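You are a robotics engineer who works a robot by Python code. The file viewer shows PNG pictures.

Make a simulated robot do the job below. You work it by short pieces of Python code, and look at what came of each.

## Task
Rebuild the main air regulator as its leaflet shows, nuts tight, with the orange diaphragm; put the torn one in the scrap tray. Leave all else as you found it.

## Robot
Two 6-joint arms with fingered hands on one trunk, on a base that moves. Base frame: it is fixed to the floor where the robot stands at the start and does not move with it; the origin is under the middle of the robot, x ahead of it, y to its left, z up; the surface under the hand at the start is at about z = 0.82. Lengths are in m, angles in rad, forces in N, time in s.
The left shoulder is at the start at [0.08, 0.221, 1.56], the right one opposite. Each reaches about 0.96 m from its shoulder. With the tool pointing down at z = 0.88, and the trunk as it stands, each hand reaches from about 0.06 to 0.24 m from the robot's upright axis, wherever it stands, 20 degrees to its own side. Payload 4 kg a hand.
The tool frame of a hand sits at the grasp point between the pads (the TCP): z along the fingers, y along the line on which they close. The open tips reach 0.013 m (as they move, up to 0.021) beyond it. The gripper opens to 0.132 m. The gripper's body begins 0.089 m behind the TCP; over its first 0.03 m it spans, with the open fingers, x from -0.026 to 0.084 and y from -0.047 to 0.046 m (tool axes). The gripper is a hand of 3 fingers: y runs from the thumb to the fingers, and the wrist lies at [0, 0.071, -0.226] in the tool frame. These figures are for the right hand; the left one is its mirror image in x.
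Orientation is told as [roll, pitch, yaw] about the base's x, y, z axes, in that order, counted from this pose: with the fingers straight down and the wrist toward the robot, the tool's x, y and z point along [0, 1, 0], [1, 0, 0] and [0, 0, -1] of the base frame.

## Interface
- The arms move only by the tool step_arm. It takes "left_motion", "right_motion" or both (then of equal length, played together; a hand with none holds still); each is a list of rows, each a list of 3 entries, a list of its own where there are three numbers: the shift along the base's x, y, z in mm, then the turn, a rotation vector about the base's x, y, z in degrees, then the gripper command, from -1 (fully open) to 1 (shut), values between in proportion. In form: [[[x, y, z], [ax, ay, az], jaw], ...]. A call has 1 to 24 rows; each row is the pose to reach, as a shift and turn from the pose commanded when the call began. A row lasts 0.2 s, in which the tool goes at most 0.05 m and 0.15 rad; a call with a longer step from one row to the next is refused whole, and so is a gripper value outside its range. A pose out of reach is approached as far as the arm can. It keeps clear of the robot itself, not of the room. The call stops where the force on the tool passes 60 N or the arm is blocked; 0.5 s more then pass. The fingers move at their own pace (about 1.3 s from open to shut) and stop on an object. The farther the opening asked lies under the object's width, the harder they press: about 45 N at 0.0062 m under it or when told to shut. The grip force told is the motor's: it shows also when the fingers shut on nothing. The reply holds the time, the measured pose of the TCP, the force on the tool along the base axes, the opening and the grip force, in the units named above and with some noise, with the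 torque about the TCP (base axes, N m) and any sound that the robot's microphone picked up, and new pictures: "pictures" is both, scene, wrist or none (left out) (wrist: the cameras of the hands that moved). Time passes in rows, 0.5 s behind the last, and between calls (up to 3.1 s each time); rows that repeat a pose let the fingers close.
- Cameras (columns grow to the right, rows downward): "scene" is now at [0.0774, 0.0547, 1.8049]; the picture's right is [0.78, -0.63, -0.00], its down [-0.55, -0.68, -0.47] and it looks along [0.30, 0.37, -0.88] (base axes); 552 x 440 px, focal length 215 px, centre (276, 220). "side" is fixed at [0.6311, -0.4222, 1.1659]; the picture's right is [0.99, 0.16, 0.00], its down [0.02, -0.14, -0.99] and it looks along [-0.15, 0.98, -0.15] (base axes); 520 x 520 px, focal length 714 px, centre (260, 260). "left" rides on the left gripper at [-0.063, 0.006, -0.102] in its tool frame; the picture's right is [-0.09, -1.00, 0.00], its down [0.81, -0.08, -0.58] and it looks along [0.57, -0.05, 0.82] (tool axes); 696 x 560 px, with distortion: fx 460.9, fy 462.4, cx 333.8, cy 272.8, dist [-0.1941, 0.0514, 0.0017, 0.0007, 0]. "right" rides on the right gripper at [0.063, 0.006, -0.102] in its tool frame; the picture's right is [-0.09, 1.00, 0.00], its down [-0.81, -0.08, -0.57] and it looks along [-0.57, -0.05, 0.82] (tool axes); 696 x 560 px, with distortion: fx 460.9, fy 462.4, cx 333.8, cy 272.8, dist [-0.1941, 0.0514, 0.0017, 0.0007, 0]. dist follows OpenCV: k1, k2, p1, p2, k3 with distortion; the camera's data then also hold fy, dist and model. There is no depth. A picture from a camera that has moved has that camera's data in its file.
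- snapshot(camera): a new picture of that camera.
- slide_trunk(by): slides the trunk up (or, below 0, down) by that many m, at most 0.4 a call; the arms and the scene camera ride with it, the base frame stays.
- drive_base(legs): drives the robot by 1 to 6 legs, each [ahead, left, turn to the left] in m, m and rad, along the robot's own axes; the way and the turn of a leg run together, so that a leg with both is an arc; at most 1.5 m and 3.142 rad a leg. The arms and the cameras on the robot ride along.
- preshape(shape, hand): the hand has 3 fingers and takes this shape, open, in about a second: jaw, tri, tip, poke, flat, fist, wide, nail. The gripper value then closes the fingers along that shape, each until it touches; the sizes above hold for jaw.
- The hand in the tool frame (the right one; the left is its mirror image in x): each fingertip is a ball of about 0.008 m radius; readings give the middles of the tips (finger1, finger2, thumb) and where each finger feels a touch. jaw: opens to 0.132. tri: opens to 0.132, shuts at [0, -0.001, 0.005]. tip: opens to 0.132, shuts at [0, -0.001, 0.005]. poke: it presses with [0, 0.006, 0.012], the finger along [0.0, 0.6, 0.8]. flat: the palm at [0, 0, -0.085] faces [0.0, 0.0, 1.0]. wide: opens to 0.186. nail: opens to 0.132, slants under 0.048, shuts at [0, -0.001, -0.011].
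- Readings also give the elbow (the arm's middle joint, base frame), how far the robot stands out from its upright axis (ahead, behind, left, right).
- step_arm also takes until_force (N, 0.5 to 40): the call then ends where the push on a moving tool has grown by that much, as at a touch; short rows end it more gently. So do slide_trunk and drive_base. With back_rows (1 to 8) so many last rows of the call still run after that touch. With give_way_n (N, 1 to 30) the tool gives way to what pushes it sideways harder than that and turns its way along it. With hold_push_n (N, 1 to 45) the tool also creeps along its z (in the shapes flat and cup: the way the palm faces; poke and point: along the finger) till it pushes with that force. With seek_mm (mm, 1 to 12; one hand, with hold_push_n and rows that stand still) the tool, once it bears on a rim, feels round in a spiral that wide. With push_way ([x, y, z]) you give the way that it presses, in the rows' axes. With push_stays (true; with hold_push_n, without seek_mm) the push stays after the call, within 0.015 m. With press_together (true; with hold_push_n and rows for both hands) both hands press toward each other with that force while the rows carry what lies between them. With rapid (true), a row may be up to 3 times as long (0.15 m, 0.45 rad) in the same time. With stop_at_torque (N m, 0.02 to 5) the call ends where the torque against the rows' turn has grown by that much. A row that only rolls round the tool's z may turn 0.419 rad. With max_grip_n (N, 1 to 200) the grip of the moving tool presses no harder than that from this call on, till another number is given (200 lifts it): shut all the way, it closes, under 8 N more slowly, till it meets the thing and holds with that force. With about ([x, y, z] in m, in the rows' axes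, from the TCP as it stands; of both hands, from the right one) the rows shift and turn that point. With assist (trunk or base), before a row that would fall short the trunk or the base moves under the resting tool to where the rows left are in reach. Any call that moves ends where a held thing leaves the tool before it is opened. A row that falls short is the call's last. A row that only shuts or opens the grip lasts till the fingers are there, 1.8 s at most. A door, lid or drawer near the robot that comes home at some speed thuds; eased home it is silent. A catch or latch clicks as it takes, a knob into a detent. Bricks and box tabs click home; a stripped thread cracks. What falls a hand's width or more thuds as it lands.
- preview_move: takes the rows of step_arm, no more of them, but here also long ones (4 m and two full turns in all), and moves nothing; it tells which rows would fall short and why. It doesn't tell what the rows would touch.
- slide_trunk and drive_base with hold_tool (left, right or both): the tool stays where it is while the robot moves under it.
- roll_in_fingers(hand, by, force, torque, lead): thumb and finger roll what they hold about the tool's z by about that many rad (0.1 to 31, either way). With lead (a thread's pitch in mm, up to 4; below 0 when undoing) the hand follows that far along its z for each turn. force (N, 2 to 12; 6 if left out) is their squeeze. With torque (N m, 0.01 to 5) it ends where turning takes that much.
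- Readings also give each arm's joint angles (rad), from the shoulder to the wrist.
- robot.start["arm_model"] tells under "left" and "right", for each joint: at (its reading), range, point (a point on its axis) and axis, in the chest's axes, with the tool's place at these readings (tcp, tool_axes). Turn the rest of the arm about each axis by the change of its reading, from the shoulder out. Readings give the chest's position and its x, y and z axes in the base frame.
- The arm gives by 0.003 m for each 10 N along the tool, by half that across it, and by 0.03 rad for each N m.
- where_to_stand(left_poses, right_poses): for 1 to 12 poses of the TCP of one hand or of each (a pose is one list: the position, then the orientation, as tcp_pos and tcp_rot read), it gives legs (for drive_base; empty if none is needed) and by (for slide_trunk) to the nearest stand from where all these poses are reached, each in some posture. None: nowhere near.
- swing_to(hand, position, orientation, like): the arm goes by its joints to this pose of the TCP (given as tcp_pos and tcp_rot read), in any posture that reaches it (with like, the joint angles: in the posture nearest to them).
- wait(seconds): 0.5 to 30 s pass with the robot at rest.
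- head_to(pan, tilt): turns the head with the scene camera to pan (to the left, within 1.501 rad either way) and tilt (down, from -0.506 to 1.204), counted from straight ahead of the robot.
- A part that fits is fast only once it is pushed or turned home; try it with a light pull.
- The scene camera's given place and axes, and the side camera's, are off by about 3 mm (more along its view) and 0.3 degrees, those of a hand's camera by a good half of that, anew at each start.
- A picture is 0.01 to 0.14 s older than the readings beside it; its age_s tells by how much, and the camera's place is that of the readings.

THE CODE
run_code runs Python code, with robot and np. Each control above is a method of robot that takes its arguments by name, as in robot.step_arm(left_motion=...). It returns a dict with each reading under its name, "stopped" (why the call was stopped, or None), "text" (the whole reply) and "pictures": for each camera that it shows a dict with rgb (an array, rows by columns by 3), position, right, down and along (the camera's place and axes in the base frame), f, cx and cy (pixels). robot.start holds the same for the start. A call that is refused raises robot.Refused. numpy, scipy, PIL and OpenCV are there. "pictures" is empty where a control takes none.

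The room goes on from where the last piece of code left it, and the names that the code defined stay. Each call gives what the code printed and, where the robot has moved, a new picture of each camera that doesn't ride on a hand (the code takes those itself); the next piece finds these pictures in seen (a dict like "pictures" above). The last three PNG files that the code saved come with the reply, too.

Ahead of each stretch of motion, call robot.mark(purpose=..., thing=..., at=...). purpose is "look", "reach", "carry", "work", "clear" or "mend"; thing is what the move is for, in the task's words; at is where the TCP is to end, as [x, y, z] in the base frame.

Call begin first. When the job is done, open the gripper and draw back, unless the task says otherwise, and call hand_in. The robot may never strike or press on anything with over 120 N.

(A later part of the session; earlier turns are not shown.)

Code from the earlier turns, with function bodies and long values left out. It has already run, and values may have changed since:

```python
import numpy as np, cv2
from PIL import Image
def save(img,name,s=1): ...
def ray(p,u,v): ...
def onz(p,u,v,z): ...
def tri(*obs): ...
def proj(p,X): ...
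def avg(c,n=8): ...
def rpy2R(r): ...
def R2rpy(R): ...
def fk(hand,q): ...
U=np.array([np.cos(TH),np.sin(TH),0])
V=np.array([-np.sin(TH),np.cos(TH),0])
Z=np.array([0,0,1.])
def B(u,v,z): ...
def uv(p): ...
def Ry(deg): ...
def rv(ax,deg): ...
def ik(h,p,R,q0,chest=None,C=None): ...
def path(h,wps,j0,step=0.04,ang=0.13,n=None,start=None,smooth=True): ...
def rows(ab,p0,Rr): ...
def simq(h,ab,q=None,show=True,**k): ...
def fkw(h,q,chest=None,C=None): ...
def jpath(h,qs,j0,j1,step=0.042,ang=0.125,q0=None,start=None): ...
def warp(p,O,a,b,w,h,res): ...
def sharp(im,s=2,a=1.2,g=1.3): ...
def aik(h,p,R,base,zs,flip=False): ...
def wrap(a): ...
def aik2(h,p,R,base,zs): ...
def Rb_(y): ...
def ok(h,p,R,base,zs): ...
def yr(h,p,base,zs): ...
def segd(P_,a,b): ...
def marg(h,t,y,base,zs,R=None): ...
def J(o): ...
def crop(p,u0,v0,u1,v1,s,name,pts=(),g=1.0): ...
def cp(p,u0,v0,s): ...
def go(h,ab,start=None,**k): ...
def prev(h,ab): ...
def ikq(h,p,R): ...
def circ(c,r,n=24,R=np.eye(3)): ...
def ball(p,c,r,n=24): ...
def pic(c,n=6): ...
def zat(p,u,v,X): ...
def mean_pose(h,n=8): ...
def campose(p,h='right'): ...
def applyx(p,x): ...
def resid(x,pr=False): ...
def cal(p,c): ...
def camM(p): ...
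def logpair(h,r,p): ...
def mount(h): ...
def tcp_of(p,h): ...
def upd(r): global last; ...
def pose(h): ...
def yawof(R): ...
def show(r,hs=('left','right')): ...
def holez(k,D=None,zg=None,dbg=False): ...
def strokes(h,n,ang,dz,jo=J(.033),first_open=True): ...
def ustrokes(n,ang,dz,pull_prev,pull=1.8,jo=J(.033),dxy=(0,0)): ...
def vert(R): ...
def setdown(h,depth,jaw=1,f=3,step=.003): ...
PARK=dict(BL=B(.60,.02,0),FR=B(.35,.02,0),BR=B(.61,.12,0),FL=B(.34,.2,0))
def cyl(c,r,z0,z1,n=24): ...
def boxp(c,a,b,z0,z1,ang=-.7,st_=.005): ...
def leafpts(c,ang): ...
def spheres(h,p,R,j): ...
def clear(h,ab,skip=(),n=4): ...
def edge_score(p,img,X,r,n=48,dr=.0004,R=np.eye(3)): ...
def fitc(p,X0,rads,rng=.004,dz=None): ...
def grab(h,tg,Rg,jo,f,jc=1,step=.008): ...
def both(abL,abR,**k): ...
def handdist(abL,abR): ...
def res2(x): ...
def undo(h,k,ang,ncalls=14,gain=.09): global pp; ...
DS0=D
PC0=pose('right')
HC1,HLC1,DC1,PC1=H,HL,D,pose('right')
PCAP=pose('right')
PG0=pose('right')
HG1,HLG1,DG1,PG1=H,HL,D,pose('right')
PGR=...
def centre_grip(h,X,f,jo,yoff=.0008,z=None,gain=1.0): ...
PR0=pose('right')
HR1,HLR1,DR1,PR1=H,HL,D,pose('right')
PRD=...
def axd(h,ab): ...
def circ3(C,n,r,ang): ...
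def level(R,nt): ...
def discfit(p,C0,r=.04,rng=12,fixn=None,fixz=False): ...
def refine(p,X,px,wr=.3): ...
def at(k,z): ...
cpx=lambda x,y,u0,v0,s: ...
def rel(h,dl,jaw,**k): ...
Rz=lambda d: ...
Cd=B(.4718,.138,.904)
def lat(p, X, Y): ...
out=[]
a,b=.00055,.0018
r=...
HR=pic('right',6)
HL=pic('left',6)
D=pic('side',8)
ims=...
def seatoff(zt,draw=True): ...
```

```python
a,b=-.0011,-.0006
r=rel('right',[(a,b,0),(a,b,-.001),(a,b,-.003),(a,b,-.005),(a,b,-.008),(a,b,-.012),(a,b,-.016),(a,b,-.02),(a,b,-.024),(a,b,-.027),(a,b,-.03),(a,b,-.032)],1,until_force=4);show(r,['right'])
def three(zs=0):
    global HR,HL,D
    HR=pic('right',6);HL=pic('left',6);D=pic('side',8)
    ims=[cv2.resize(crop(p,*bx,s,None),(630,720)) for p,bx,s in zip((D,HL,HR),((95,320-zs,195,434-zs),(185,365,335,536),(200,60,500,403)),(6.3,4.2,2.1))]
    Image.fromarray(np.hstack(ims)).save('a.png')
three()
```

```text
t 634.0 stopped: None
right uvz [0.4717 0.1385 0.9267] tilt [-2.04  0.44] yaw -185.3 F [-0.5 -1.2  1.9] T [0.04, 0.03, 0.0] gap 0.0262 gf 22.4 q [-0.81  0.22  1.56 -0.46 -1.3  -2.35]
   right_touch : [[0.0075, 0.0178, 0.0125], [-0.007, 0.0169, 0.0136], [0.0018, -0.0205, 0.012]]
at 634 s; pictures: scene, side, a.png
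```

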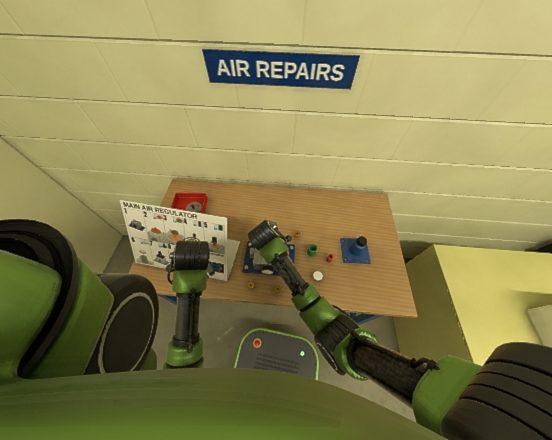

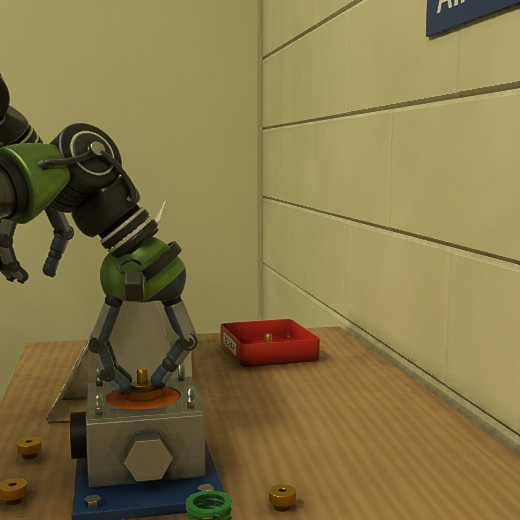

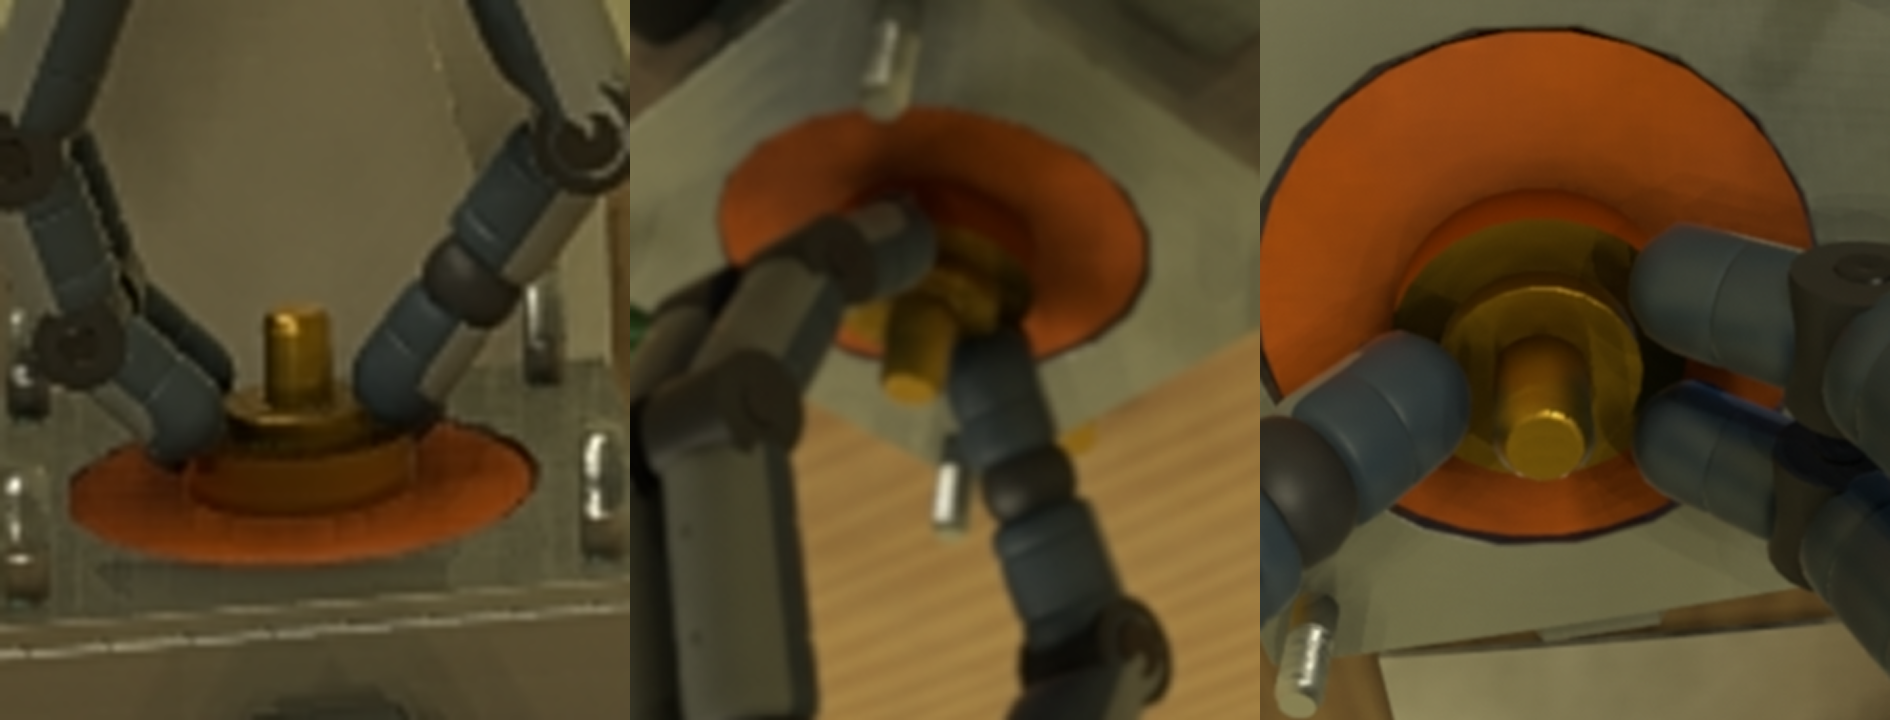

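```python
print(uv(PRD[0]),yawof(PRD[1]),np.degrees([PRD[1][:,2]@U,PRD[1][:,2]@V]),{k:uv(v) for k,v in PARK.items()})
for nm,P in (('PR0',PR0),('PR1',PR1),('PG0',PG0),('PG1',PG1),('PGR',PGR),('PC0',PC0),('PC1',PC1),('PCAP',PCAP)): print(nm,uv(P[0]),round(yawof(P[1]),1),np.degrees([P[1][:,2]@U,P[1][:,2]@V]).round(2))
pR,RR=pose('right');jo=J(.042)
tg=PARK['red'].copy();tg[2]=.89
abR=[(pR,RR,jo)]+path('right',[(pR+Z*.04,RR,jo),(B(.475,.03,.975),Rb_(-192),jo),(tg+Z*.025+V*.01,Rb_(-200),jo),(tg,Rb_(-200),jo)],jo,step=.04)
print(len(abR),clear('right',abR,skip=('new',)));prev('right',abR)
for p,R,j in abR: print(uv(p),end=' ')
```

```text
[ 0.4859 -0.1268  0.8552] -199.87419468481175 [0.2932 0.188 ] {'BL': array([0.5989, 0.0192, 0.8383]), 'FR': array([0.3498, 0.0019, 0.8383]), 'BR': array([0.337 , 0.0924, 0.8383]), 'FL': array([0.3441, 0.203 , 0.8383]), 'bon': array([ 0.54, -0.25,  0.  ]), 'cap': array([ 0.4038, -0.073 ,  0.837 ]), 'green': array([ 0.5167, -0.0499,  0.8703]), 'red': array([ 0.4844, -0.126 ,  0.8653]), 'seat': array([ 0.385, -0.15 ,  0.   ])}
PR0 [0.4725 0.1368 0.955 ] -199.8 [-0.    0.27]
PR1 [0.4744 0.1348 0.9855] -199.8 [0.05 0.24]
PG0 [0.4705 0.1362 0.9576] -199.8 [-0.3  -0.22]
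PG1 [0.473  0.1373 1.0178] -200.3 [-0.31 -0.25]
PGR [ 0.5144 -0.0511  0.8626] -200.2 [-0.32 -0.22]
PC0 [0.4736 0.1355 0.9759] -199.7 [ 0.18 -0.11]
PC1 [0.4721 0.1367 1.0014] -199.7 [ 0.17 -0.16]
PCAP [ 0.4047 -0.0759  0.8378] -199.8 [ 0.25 -0.01]
12 [(0.007, 'body', 'tip', 0), (0.016, 'red', 'tip', 11), (0.021, 'studs', 'k2', 0), (0.049, 'green', 'tip', 11)]
12 every row is in reach
[0.4717 0.1385 0.9267] [0.4717 0.1385 0.9482] [0.4717 0.1366 0.9682] [0.4724 0.1104 0.9722] [0.4736 0.0679 0.9744] [0.4751 0.0286 0.975 ] [ 0.4771 -0.0056  0.9711] [ 0.4796 -0.0412  0.9611] [ 0.4821 -0.0746  0.9465] [ 0.4839 -0.1022  0.9286] [ 0.4845 -0.1205  0.907 ] [ 0.4844 -0.126   0.89  ]
at 634 s; pictures: scene, side
```

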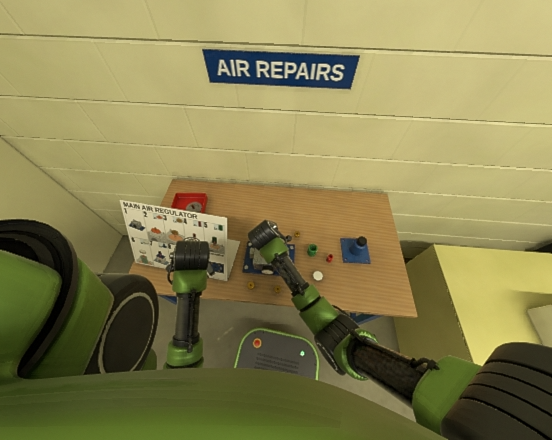

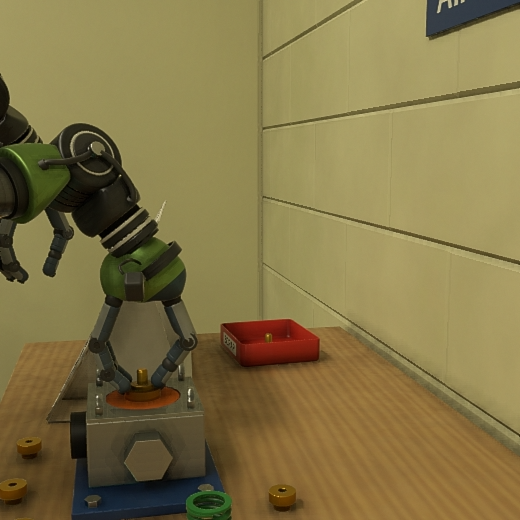

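```python
pR,RR=pose('right')
robot.mark(purpose='clear',thing='brass seat',at=(pR+Z*.036).tolist())
r=go('right',[(pR,RR,jo),(pR+Z*.014,RR,jo),(pR+Z*.036,RR,jo)]);show(r,['right'])
assert 'right_touch' not in r or r['right_touch'] is None or all(t is None for t in r['right_touch'])
robot.mark(purpose='reach',thing='red inner spring',at=(tg-Z*.034).tolist())
abR=path('right',[(B(.475,.04,.972),Rb_(-192),jo),(tg+Z*.025+V*.01,Rb_(-200),jo),(tg,Rb_(-200),jo)],jo,step=.04)
r=go('right',abR);show(r,['right'])
HR=pic('right',6);D=pic('side',8);HL=pic('left',6);DSe=D;HLSe=HL
X,sc=fitc(HR,PARK['red'],[.0112,.0066]);print(uv(X),sc)
crop(HR,200,40,500,340,3,'a.png',[circ(X,.0112,16),circ(X,.0066,12),circ(X-Z*.045,.0112,16)])
Image.fromarray(np.hstack([crop(D,95,330,195,420,7,None),crop(DS0,95,330,195,420,7,None)])).save('b.png')
```

```text
t 635.8 stopped: None
right uvz [0.4728 0.1389 0.9586] tilt [-2.02  0.3 ] yaw -185.3 F [-0.6  0.8 -0.5] T [0.01, 0.04, 0.02] gap 0.0417 gf 0.0 q [-0.81  0.23  1.64 -0.45 -1.38 -2.39]
t 638.2 stopped: None
right uvz [ 0.4846 -0.1298  0.8891] tilt [ 0.12 -0.1 ] yaw -199.7 F [ 0.   0.  -0.1] T [-0.01, 0.03, -0.02] gap 0.0417 gf 0.1 q [-0.24 -0.04  1.76 -0.33 -1.09 -2.62]
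[ 0.4848 -0.127   0.8653] 11.971288819325858
at 638 s; pictures: scene, side, a.png, b.png
```

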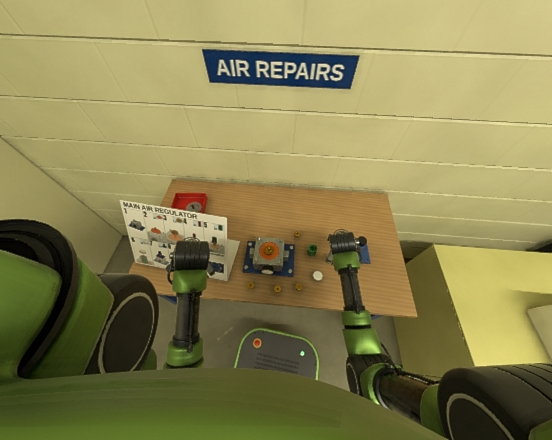

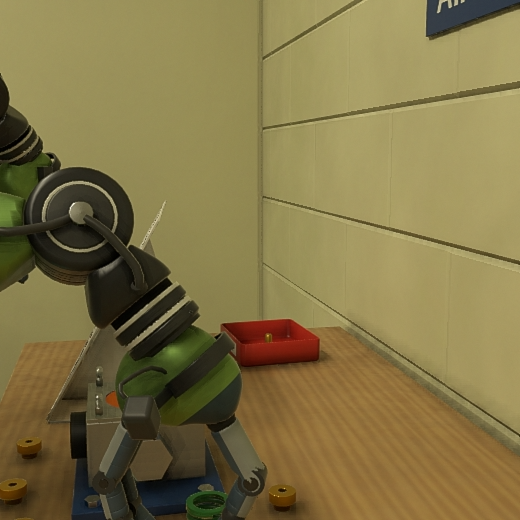

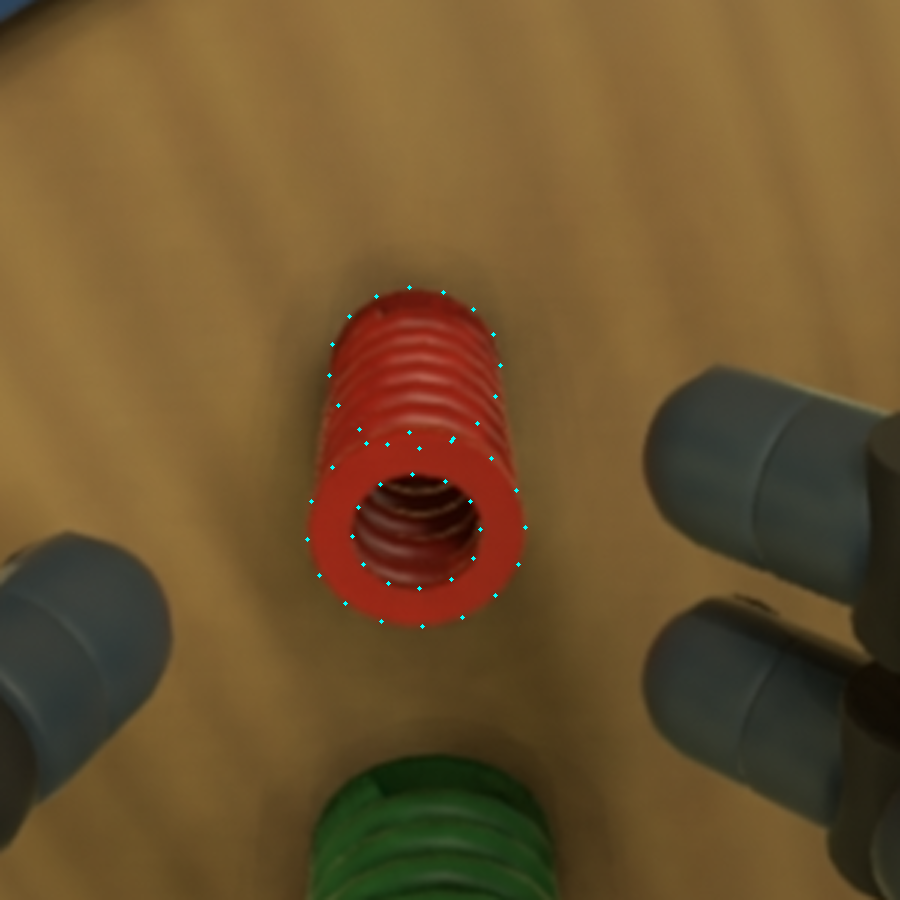

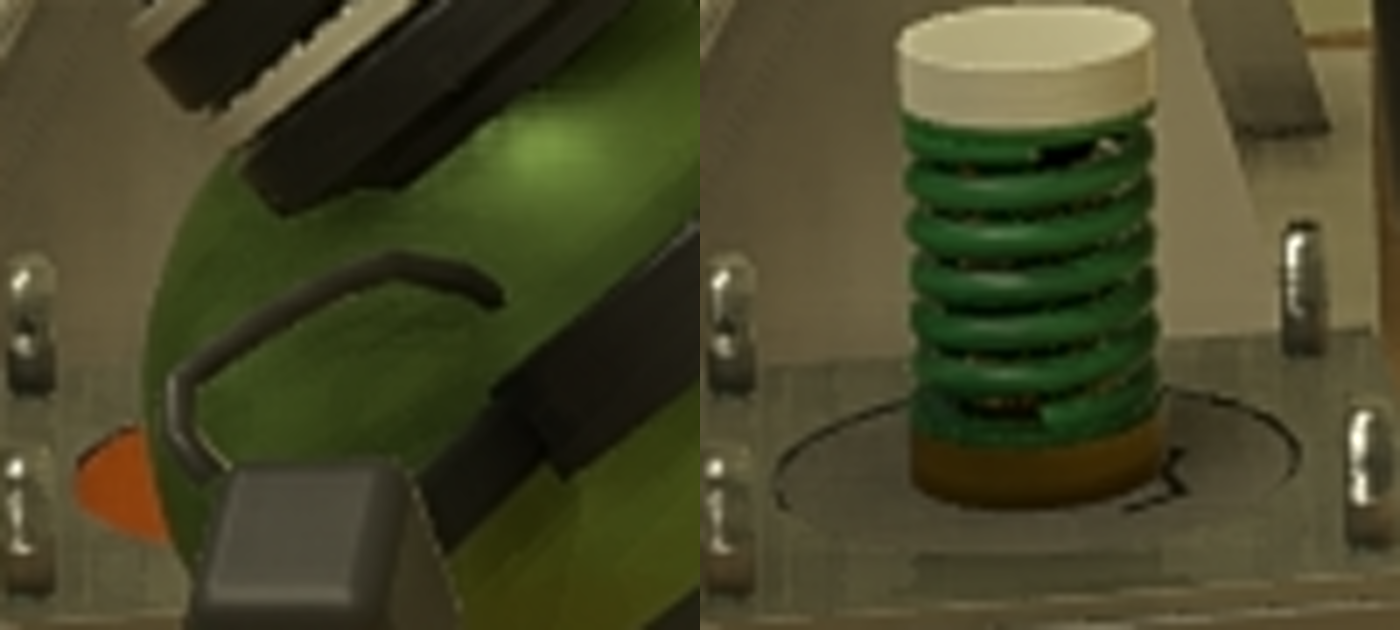

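```python
p0,R_=pose('right');Rg=Rb_(-200);t=X-.0008*Rg[:,1];t[2]=.8565
r=go('right',path('right',[(t+Z*.015,Rg,J(.036)),(t,Rg,J(.032))],jo,n=4));show(r,['right'])
HR=pic('right',6);p0,R_=pose('right')
X,sc=fitc(HR,X,[.0112,.0066]);print(uv(X),sc,R_.T@(X-p0))
e=R_.T@(X-p0)
if abs(e[0])<.003 and abs(e[1]-.0008)<.003:
    r=centre_grip('right',X,9,J(.032));show(r,['right']);print(r['right_fingertips'])
HR=pic('right',6);p0,R_=pose('right');HRr0=HR;PRr0=(p0,R_)
X,sc=fitc(HR,X,[.0112,.0066]);print(uv(X),sc,R_.T@(X-p0))
crop(HR,200,40,500,380,3,'a.png',[circ(X,.0112,16),circ(X,.0066,12),circ(X-Z*.045,.0112,16)])
crop(HL,170,360,350,560,5,'b.png');
```

```text
t 639.5 stopped: None
right uvz [ 0.4841 -0.1259  0.8597] tilt [ 0.13 -0.12] yaw -199.8 F [-0.6 -0.2 -0.3] T [0.01, -0.03, 0.06] gap 0.0312 gf 0.0 q [-0.25 -0.04  1.67 -0.36 -1.01 -2.58]
[ 0.4839 -0.1259  0.8653] 12.640958689892859 [ 0.0001  0.0002 -0.0056]
t 641.1 stopped: None
right uvz [ 0.485  -0.1263  0.8584] tilt [ 0.11 -0.23] yaw -199.7 F [ 0.4  0.8 -0.8] T [0.0, -0.03, 0.02] gap 0.0133 gf 6.8 q [-0.25 -0.04  1.66 -0.36 -1.01 -2.57]
   left_mean force : [-0.28, -0.06, -0.18]
   right_mean force : [0.13, 0.0, -0.03]
   right_touch : [[0.007, 0.0101, 0.0051], [-0.0065, 0.0097, 0.0059], [-0.0009, -0.009, 0.0044]]
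[[0.0117, 0.0138, 0.006], [-0.0122, 0.0139, 0.0051], [0.0005, -0.0155, 0.0045]]
[ 0.483  -0.1258  0.8653] 13.102150630411376 [ 0.0002  0.002  -0.0069]
at 641 s; pictures: scene, side, a.png, b.png
```

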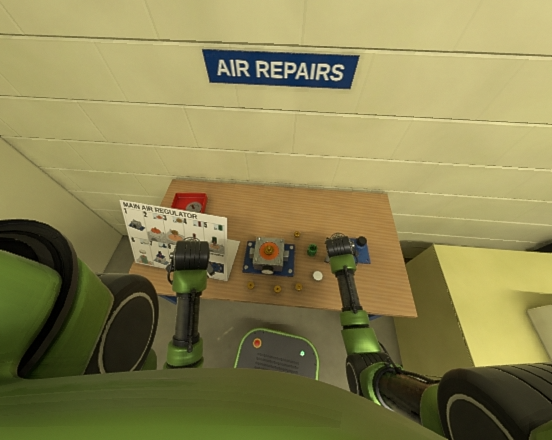

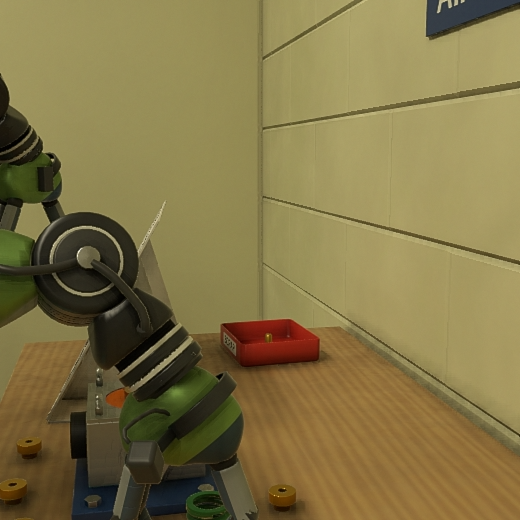

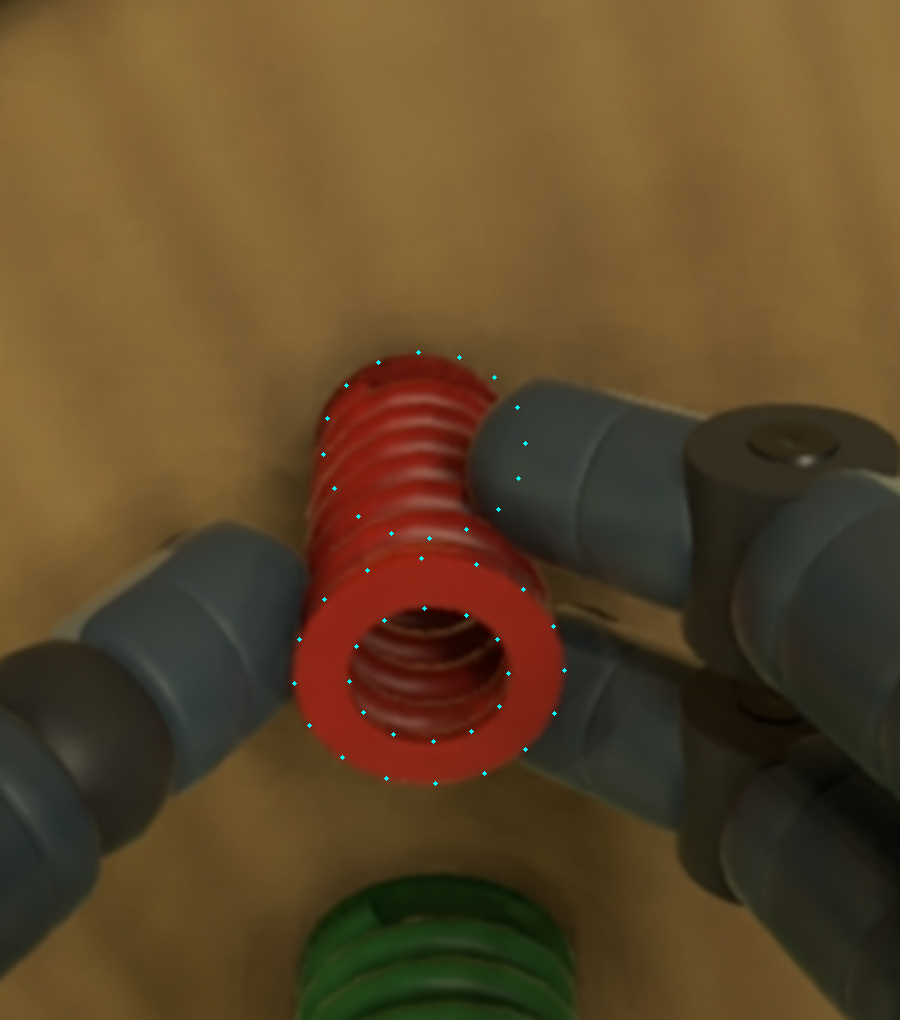

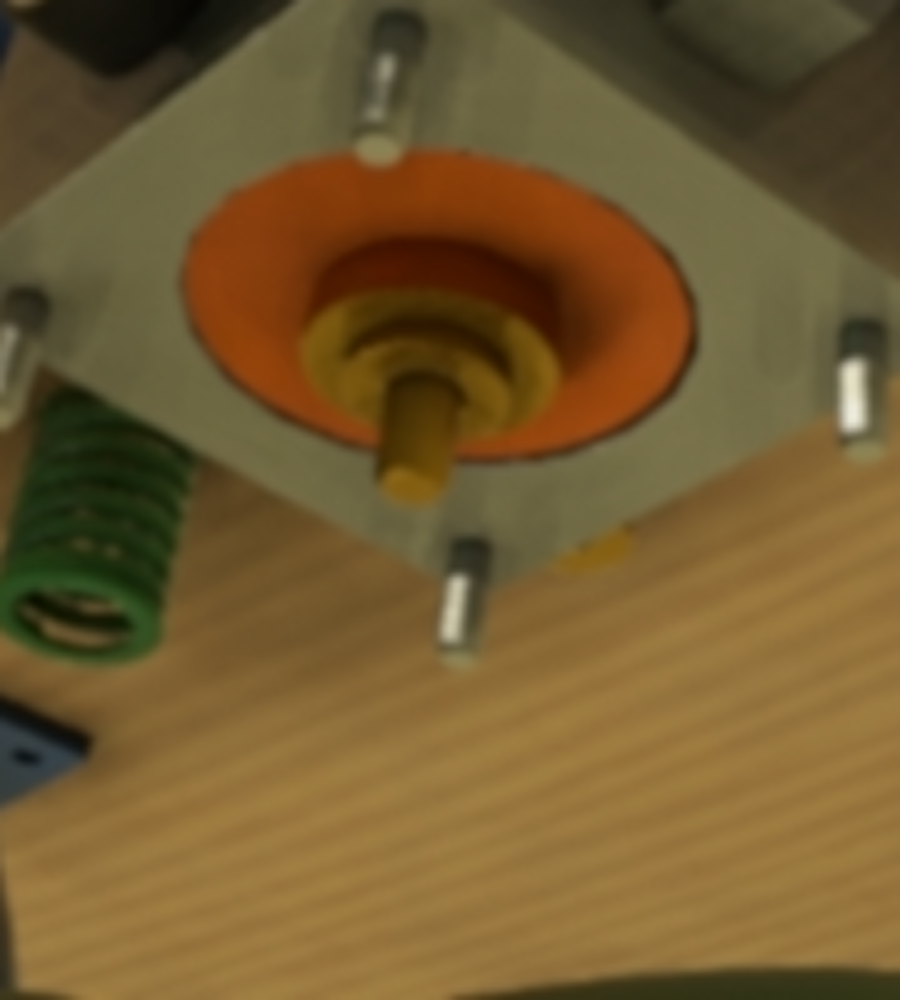

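```python
p0,R_=pose('right');Rg=Rb_(-192)
tg=Cd.copy()-Rg@np.array([0,.001,0]);tg[2]=.982
ab=path('right',[(p0+Z*.06,R_,1),(B(.478,-.02,.975),Rb_(-196),1),(tg+Z*.008-V*.02,Rg,1),(tg,Rg,1)],1,step=.03)
print(len(ab),clear('right',ab,skip=('new','red')));assert prev('right',ab)
for p,R,j in ab: print(uv(p),end=' ')
robot.mark(purpose='carry',thing='red inner spring',at=B(.472,.138,.957).tolist())
r=go('right',ab);show(r,['right'])
three(15)
```

```text
14 [(0.043, 'green', 'tip', 0), (0.053, 'cap', 'k2', 0), (0.055, 'studs', 'tip', 11), (0.061, 'bon', 'tip', 0)]
14 every row is in reach
[ 0.485  -0.1263  0.8737] [ 0.485  -0.1263  0.9015] [ 0.4849 -0.1259  0.9221] [ 0.4841 -0.1138  0.9385] [ 0.4824 -0.0897  0.9529] [ 0.4804 -0.0598  0.9646] [ 0.4786 -0.0301  0.9729] [ 0.4772 -0.0048  0.9778] [0.476  0.0211 0.982 ] [0.4748 0.0477 0.9855] [0.4738 0.0743 0.9881] [0.4731 0.1006 0.9897] [0.4727 0.1257 0.9882] [0.4728 0.1378 0.982 ] t 645.1 stopped: None
right uvz [0.473  0.1375 0.9816] tilt [-0.1   0.36] yaw -192.1 F [-0.3  0.1  0.4] T [-0.01, -0.02, -0.03] gap 0.0135 gf 8.9 q [-0.83  0.24  1.69 -0.53 -1.47 -2.29]
   right_touch : [[0.0066, 0.0102, 0.0054], [-0.0072, 0.0099, 0.0051], [-0.0008, -0.0085, 0.0039]]
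at 645 s; pictures: scene, side, a.png
```

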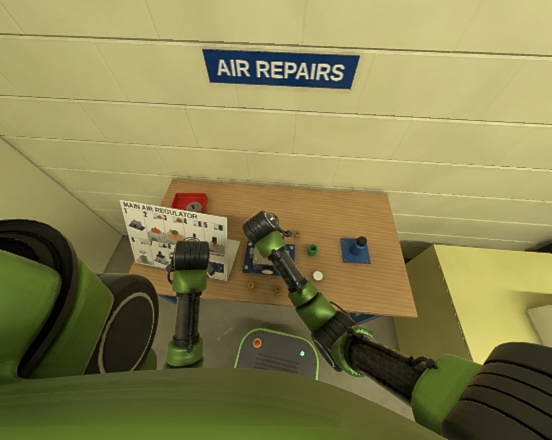

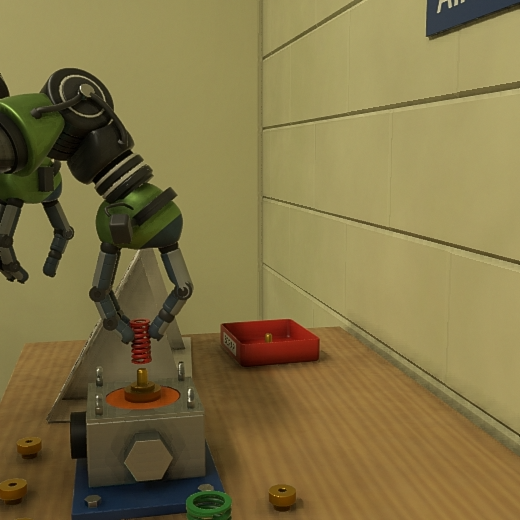

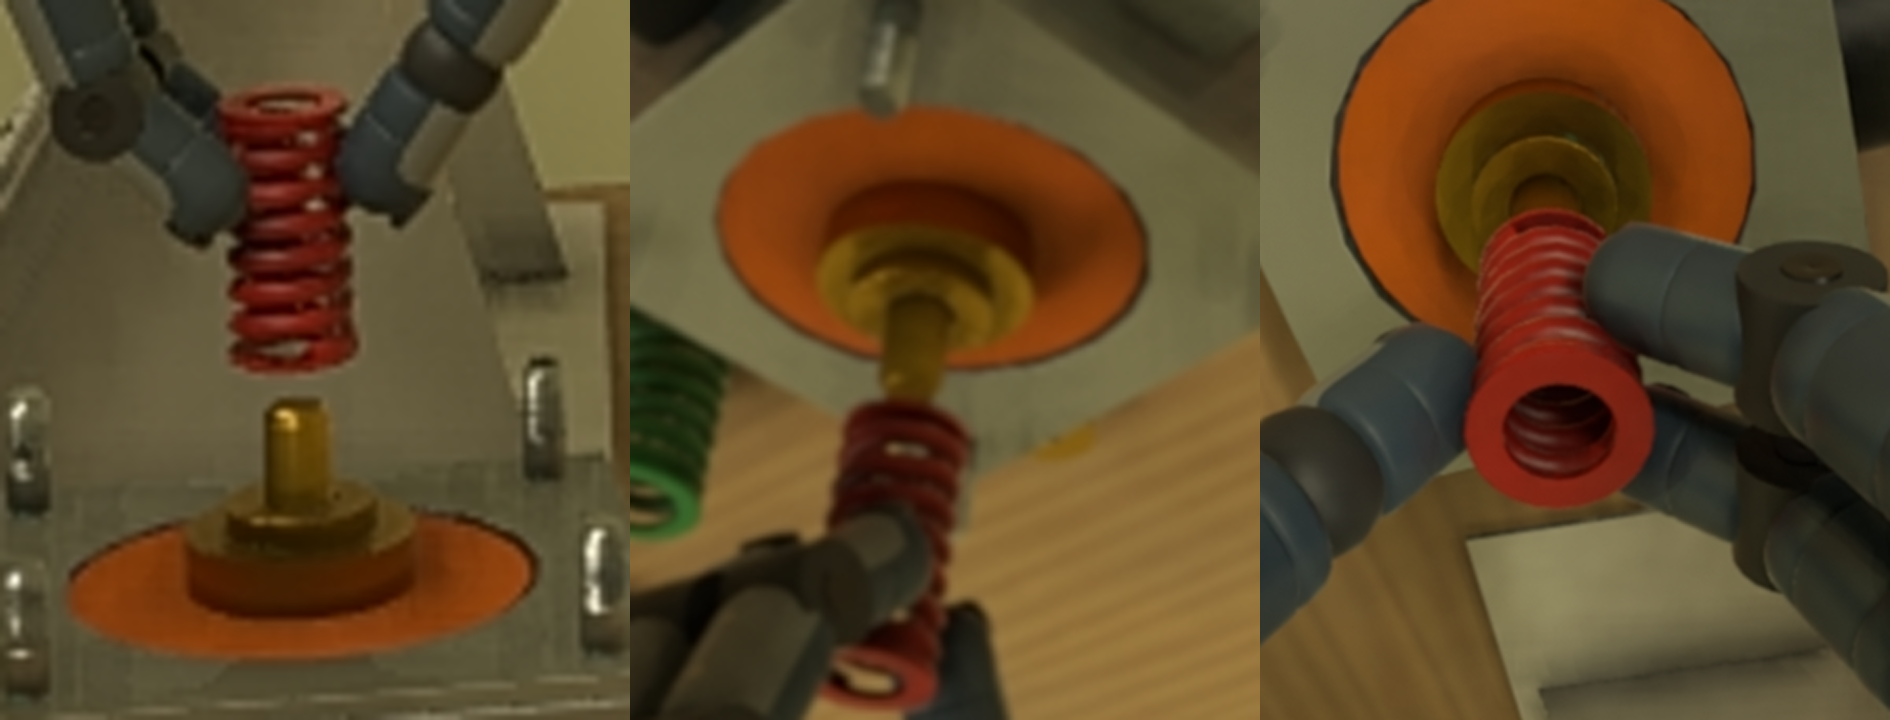

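```python
def unwarp(p,C,z0_,z1_,w=.03,res=.0001):
    d=C-np.array(p['position']);d[2]=0;d/=np.linalg.norm(d);n=np.cross(Z,d)
    s=np.arange(-w,w+1e-9,res);z=np.arange(z1_,z0_-1e-9,-res)
    G=C*[1,1,0]+s[None,:,None]*n+z[:,None,None]*Z
    q=proj(p,G.reshape(-1,3)).reshape(len(z),len(s),2).astype(np.float32)
    return cv2.remap(p['rgb'].astype(np.float32),q[...,0],q[...,1],cv2.INTER_CUBIC),s,z,n
def axisview(z0_=.9,z1_=1.0,w=.03,name='a.png',lines=(0,),C_=None):
    ims=[];res={}
    for nm,p in (('side',D),('left',HL),('right',HR)):
        try: C,n,k,s=discfit(p,Cd,rng=4 if nm=='side' else 8,fixn=Z,fixz=(nm!='right'))
        except Exception: C=Cd
        im,s,z,n=unwarp(p,C,z0_,z1_,w);res[nm]=(im,s,z,n,C);print(nm,uv(C),'lat dir',uv(n))
        im=np.clip(im*1.25,0,255).astype(np.uint8).copy()
        for l in lines:
            for sg in (-1,1): im[::6,int(round((sg*l+w)/.0001))]=(0,255,255)
        for zz in np.arange(z0_,z1_,.01): im[min(len(z)-1,int(round((z1_-zz)/.0001))),:20]=(255,255,255)
        ims.append(im)
    Image.fromarray(np.hstack(ims)).save(name);return res
AV=axisview(.9,1.0,lines=(0,.006,.0112))
def edges(im,s,z,f,thr,zs,hw=.004):
    m=f(im)>thr;o=[]
    for zz in zs:
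        k=np.abs(z-zz)<hw;c=np.where(m[k].sum(0)>=4)[0]
        if len(c): o.append((zz,round(s[c[0]]*1000,2),round(s[c[-1]]*1000,2),round((s[c[0]]+s[c[-1]])*500,2)))
    return o
redf=lambda im:(im[...,0]-1.0*im[...,1])/(im[...,0]+im[...,1]+1)
for nm in ('side','left'):
    im,s,z,n,C=AV[nm];print(nm,edges(im,s,z,redf,.33,[.946,.953,.96,.986]))
p0,R_=pose('right');best=max((fitc(HR,p0+R_@np.array([0,.002,-z]),[.0112,.0066],rng=.002) for z in np.arange(.004,.01,.0004)),key=lambda a:a[1]);print('top',(uv(best[0]-AV['right'][4])*1000).round(2),R_.T@(best[0]-p0))
```

```text
side [0.4715 0.1376 0.904 ] lat dir [-0.9985  0.0556  0.    ]
left [0.4722 0.1384 0.904 ] lat dir [ 0.828   0.5607 -0.    ]
right [0.4722 0.1368 0.9037] lat dir [-0.9572  0.2896  0.    ]
side [(0.946, np.float64(-10.1), np.float64(10.6), np.float64(0.25)), (0.953, np.float64(-9.2), np.float64(10.8), np.float64(0.8)), (0.96, np.float64(-9.3), np.float64(10.8), np.float64(0.75)), (0.986, np.float64(-9.0), np.float64(12.2), np.float64(1.6))]
left [(0.946, np.float64(-9.6), np.float64(10.8), np.float64(0.6)), (0.953, np.float64(-9.3), np.float64(10.1), np.float64(0.4)), (0.96, np.float64(-9.6), np.float64(9.9), np.float64(0.15)), (0.986, np.float64(-5.8), np.float64(10.7), np.float64(2.45))]
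top [-1.29 -0.32 86.75] [ 0.0013  0.0019 -0.0088]
at 645 s; pictures: a.png
```

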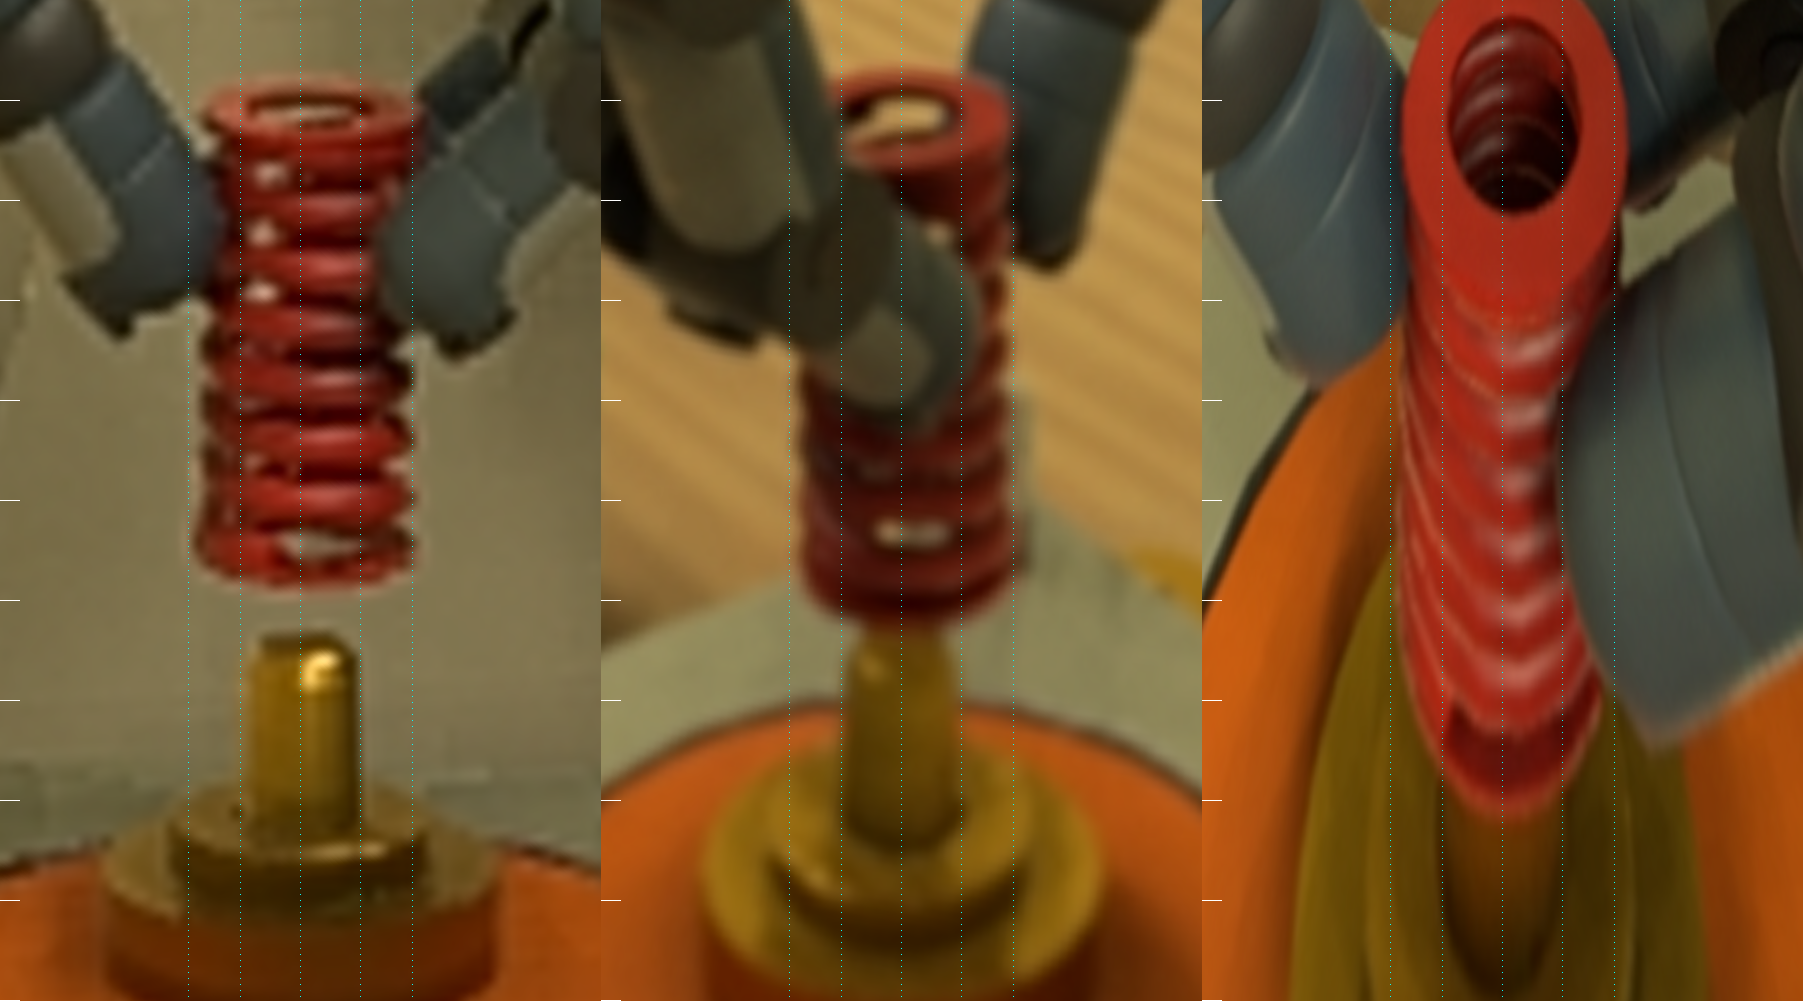

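```python
r=rel('right',[(.0002,-.0015,-.003),(.0002,-.0015,-.007),(.0002,-.0015,-.0085)],1);show(r,['right'])
HR=pic('right',6);HL=pic('left',6);D=pic('side',8)
AV=axisview(.9,1.0,lines=(0,.006,.0112))
for nm in ('side','left'):
    im,s,z,n,C=AV[nm];print(nm,edges(im,s,z,redf,.33,[.939,.946,.953,.979]))
```

```text
t 646.1 stopped: None
right uvz [0.472  0.1373 0.9737] tilt [-0.15  0.31] yaw -192.2 F [ 0.2  0.1 -0.4] T [0.0, -0.05, 0.02] gap 0.0135 gf 8.8 q [-0.83  0.24  1.67 -0.54 -1.45 -2.28]
   right_touch : [[0.0072, 0.0096, 0.0052], [-0.0072, 0.0093, 0.0048], [-0.0015, -0.0089, 0.0043]]
side [0.4715 0.1376 0.904 ] lat dir [-0.9985  0.0556  0.    ]
left [0.4722 0.1385 0.904 ] lat dir [ 0.8279  0.5609 -0.    ]
right [0.4718 0.1373 0.9051] lat dir [-0.9553  0.2956  0.    ]
side [(0.939, np.float64(-9.0), np.float64(11.4), np.float64(1.2)), (0.946, np.float64(-9.0), np.float64(11.3), np.float64(1.15)), (0.953, np.float64(-8.8), np.float64(11.2), np.float64(1.2)), (0.979, np.float64(-8.6), np.float64(12.8), np.float64(2.1))]
left [(0.939, np.float64(-10.3), np.float64(9.1), np.float64(-0.6)), (0.946, np.float64(-10.2), np.float64(9.1), np.float64(-0.55)), (0.953, np.float64(-10.4), np.float64(9.1), np.float64(-0.65)), (0.979, np.float64(-7.4), np.float64(9.6), np.float64(1.1))]
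at 646 s; pictures: scene, side, a.png
```

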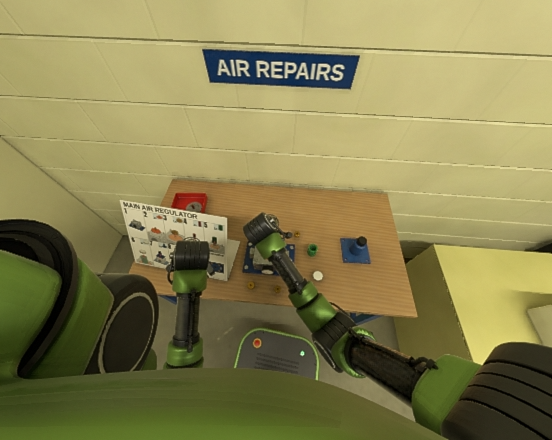

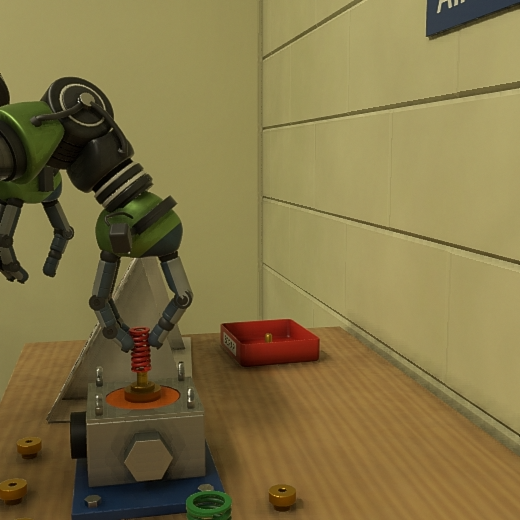

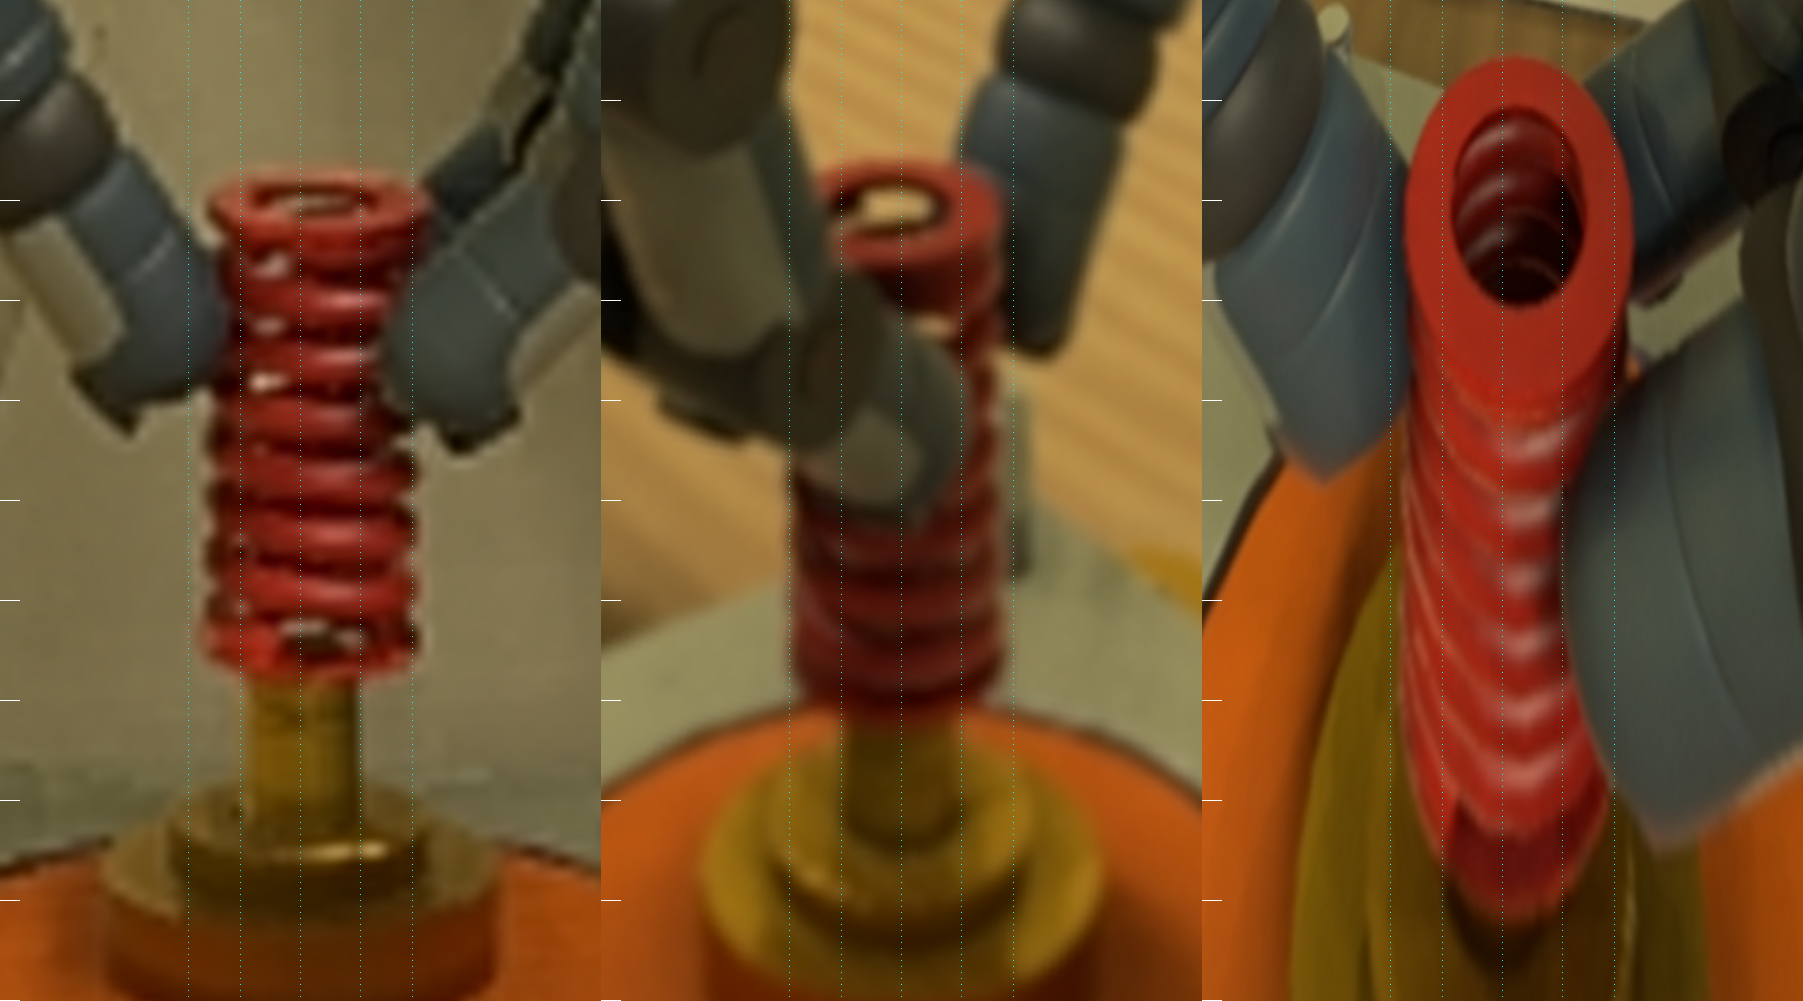

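```python
a,b=.0010,-.0001
r=rel('right',[(a,b,0),(a,b,-.0015),(a,b,-.003),(a,b,-.006),(a+.0001,b,-.009),(a+.0002,b,-.012),(a+.0002,b,-.015),(a+.0003,b,-.0175),(a+.0003,b,-.0195)],1,until_force=3);show(r,['right'])
HR=pic('right',6);HL=pic('left',6);D=pic('side',8)
AV=axisview(.9,1.0,lines=(0,.006,.0112))
```

```text
t 648.1 stopped: None
right uvz [0.4731 0.1364 0.9573] tilt [-0.07  0.44] yaw -192.2 F [-0.1 -0.1  1.7] T [-0.02, -0.01, 0.01] gap 0.0135 gf 9.0 q [-0.83  0.23  1.63 -0.54 -1.41 -2.26]
   right_touch : [[0.0073, 0.0099, 0.0054], [-0.0072, 0.0102, 0.0052], [-0.0012, -0.009, 0.0038]]
side [0.4715 0.1375 0.904 ] lat dir [-0.9985  0.0555  0.    ]
left [0.4723 0.1383 0.904 ] lat dir [ 0.8278  0.561  -0.    ]
right [0.4715 0.1368 0.9049] lat dir [-0.9613  0.2756  0.    ]
at 648 s; pictures: scene, side, a.png
```

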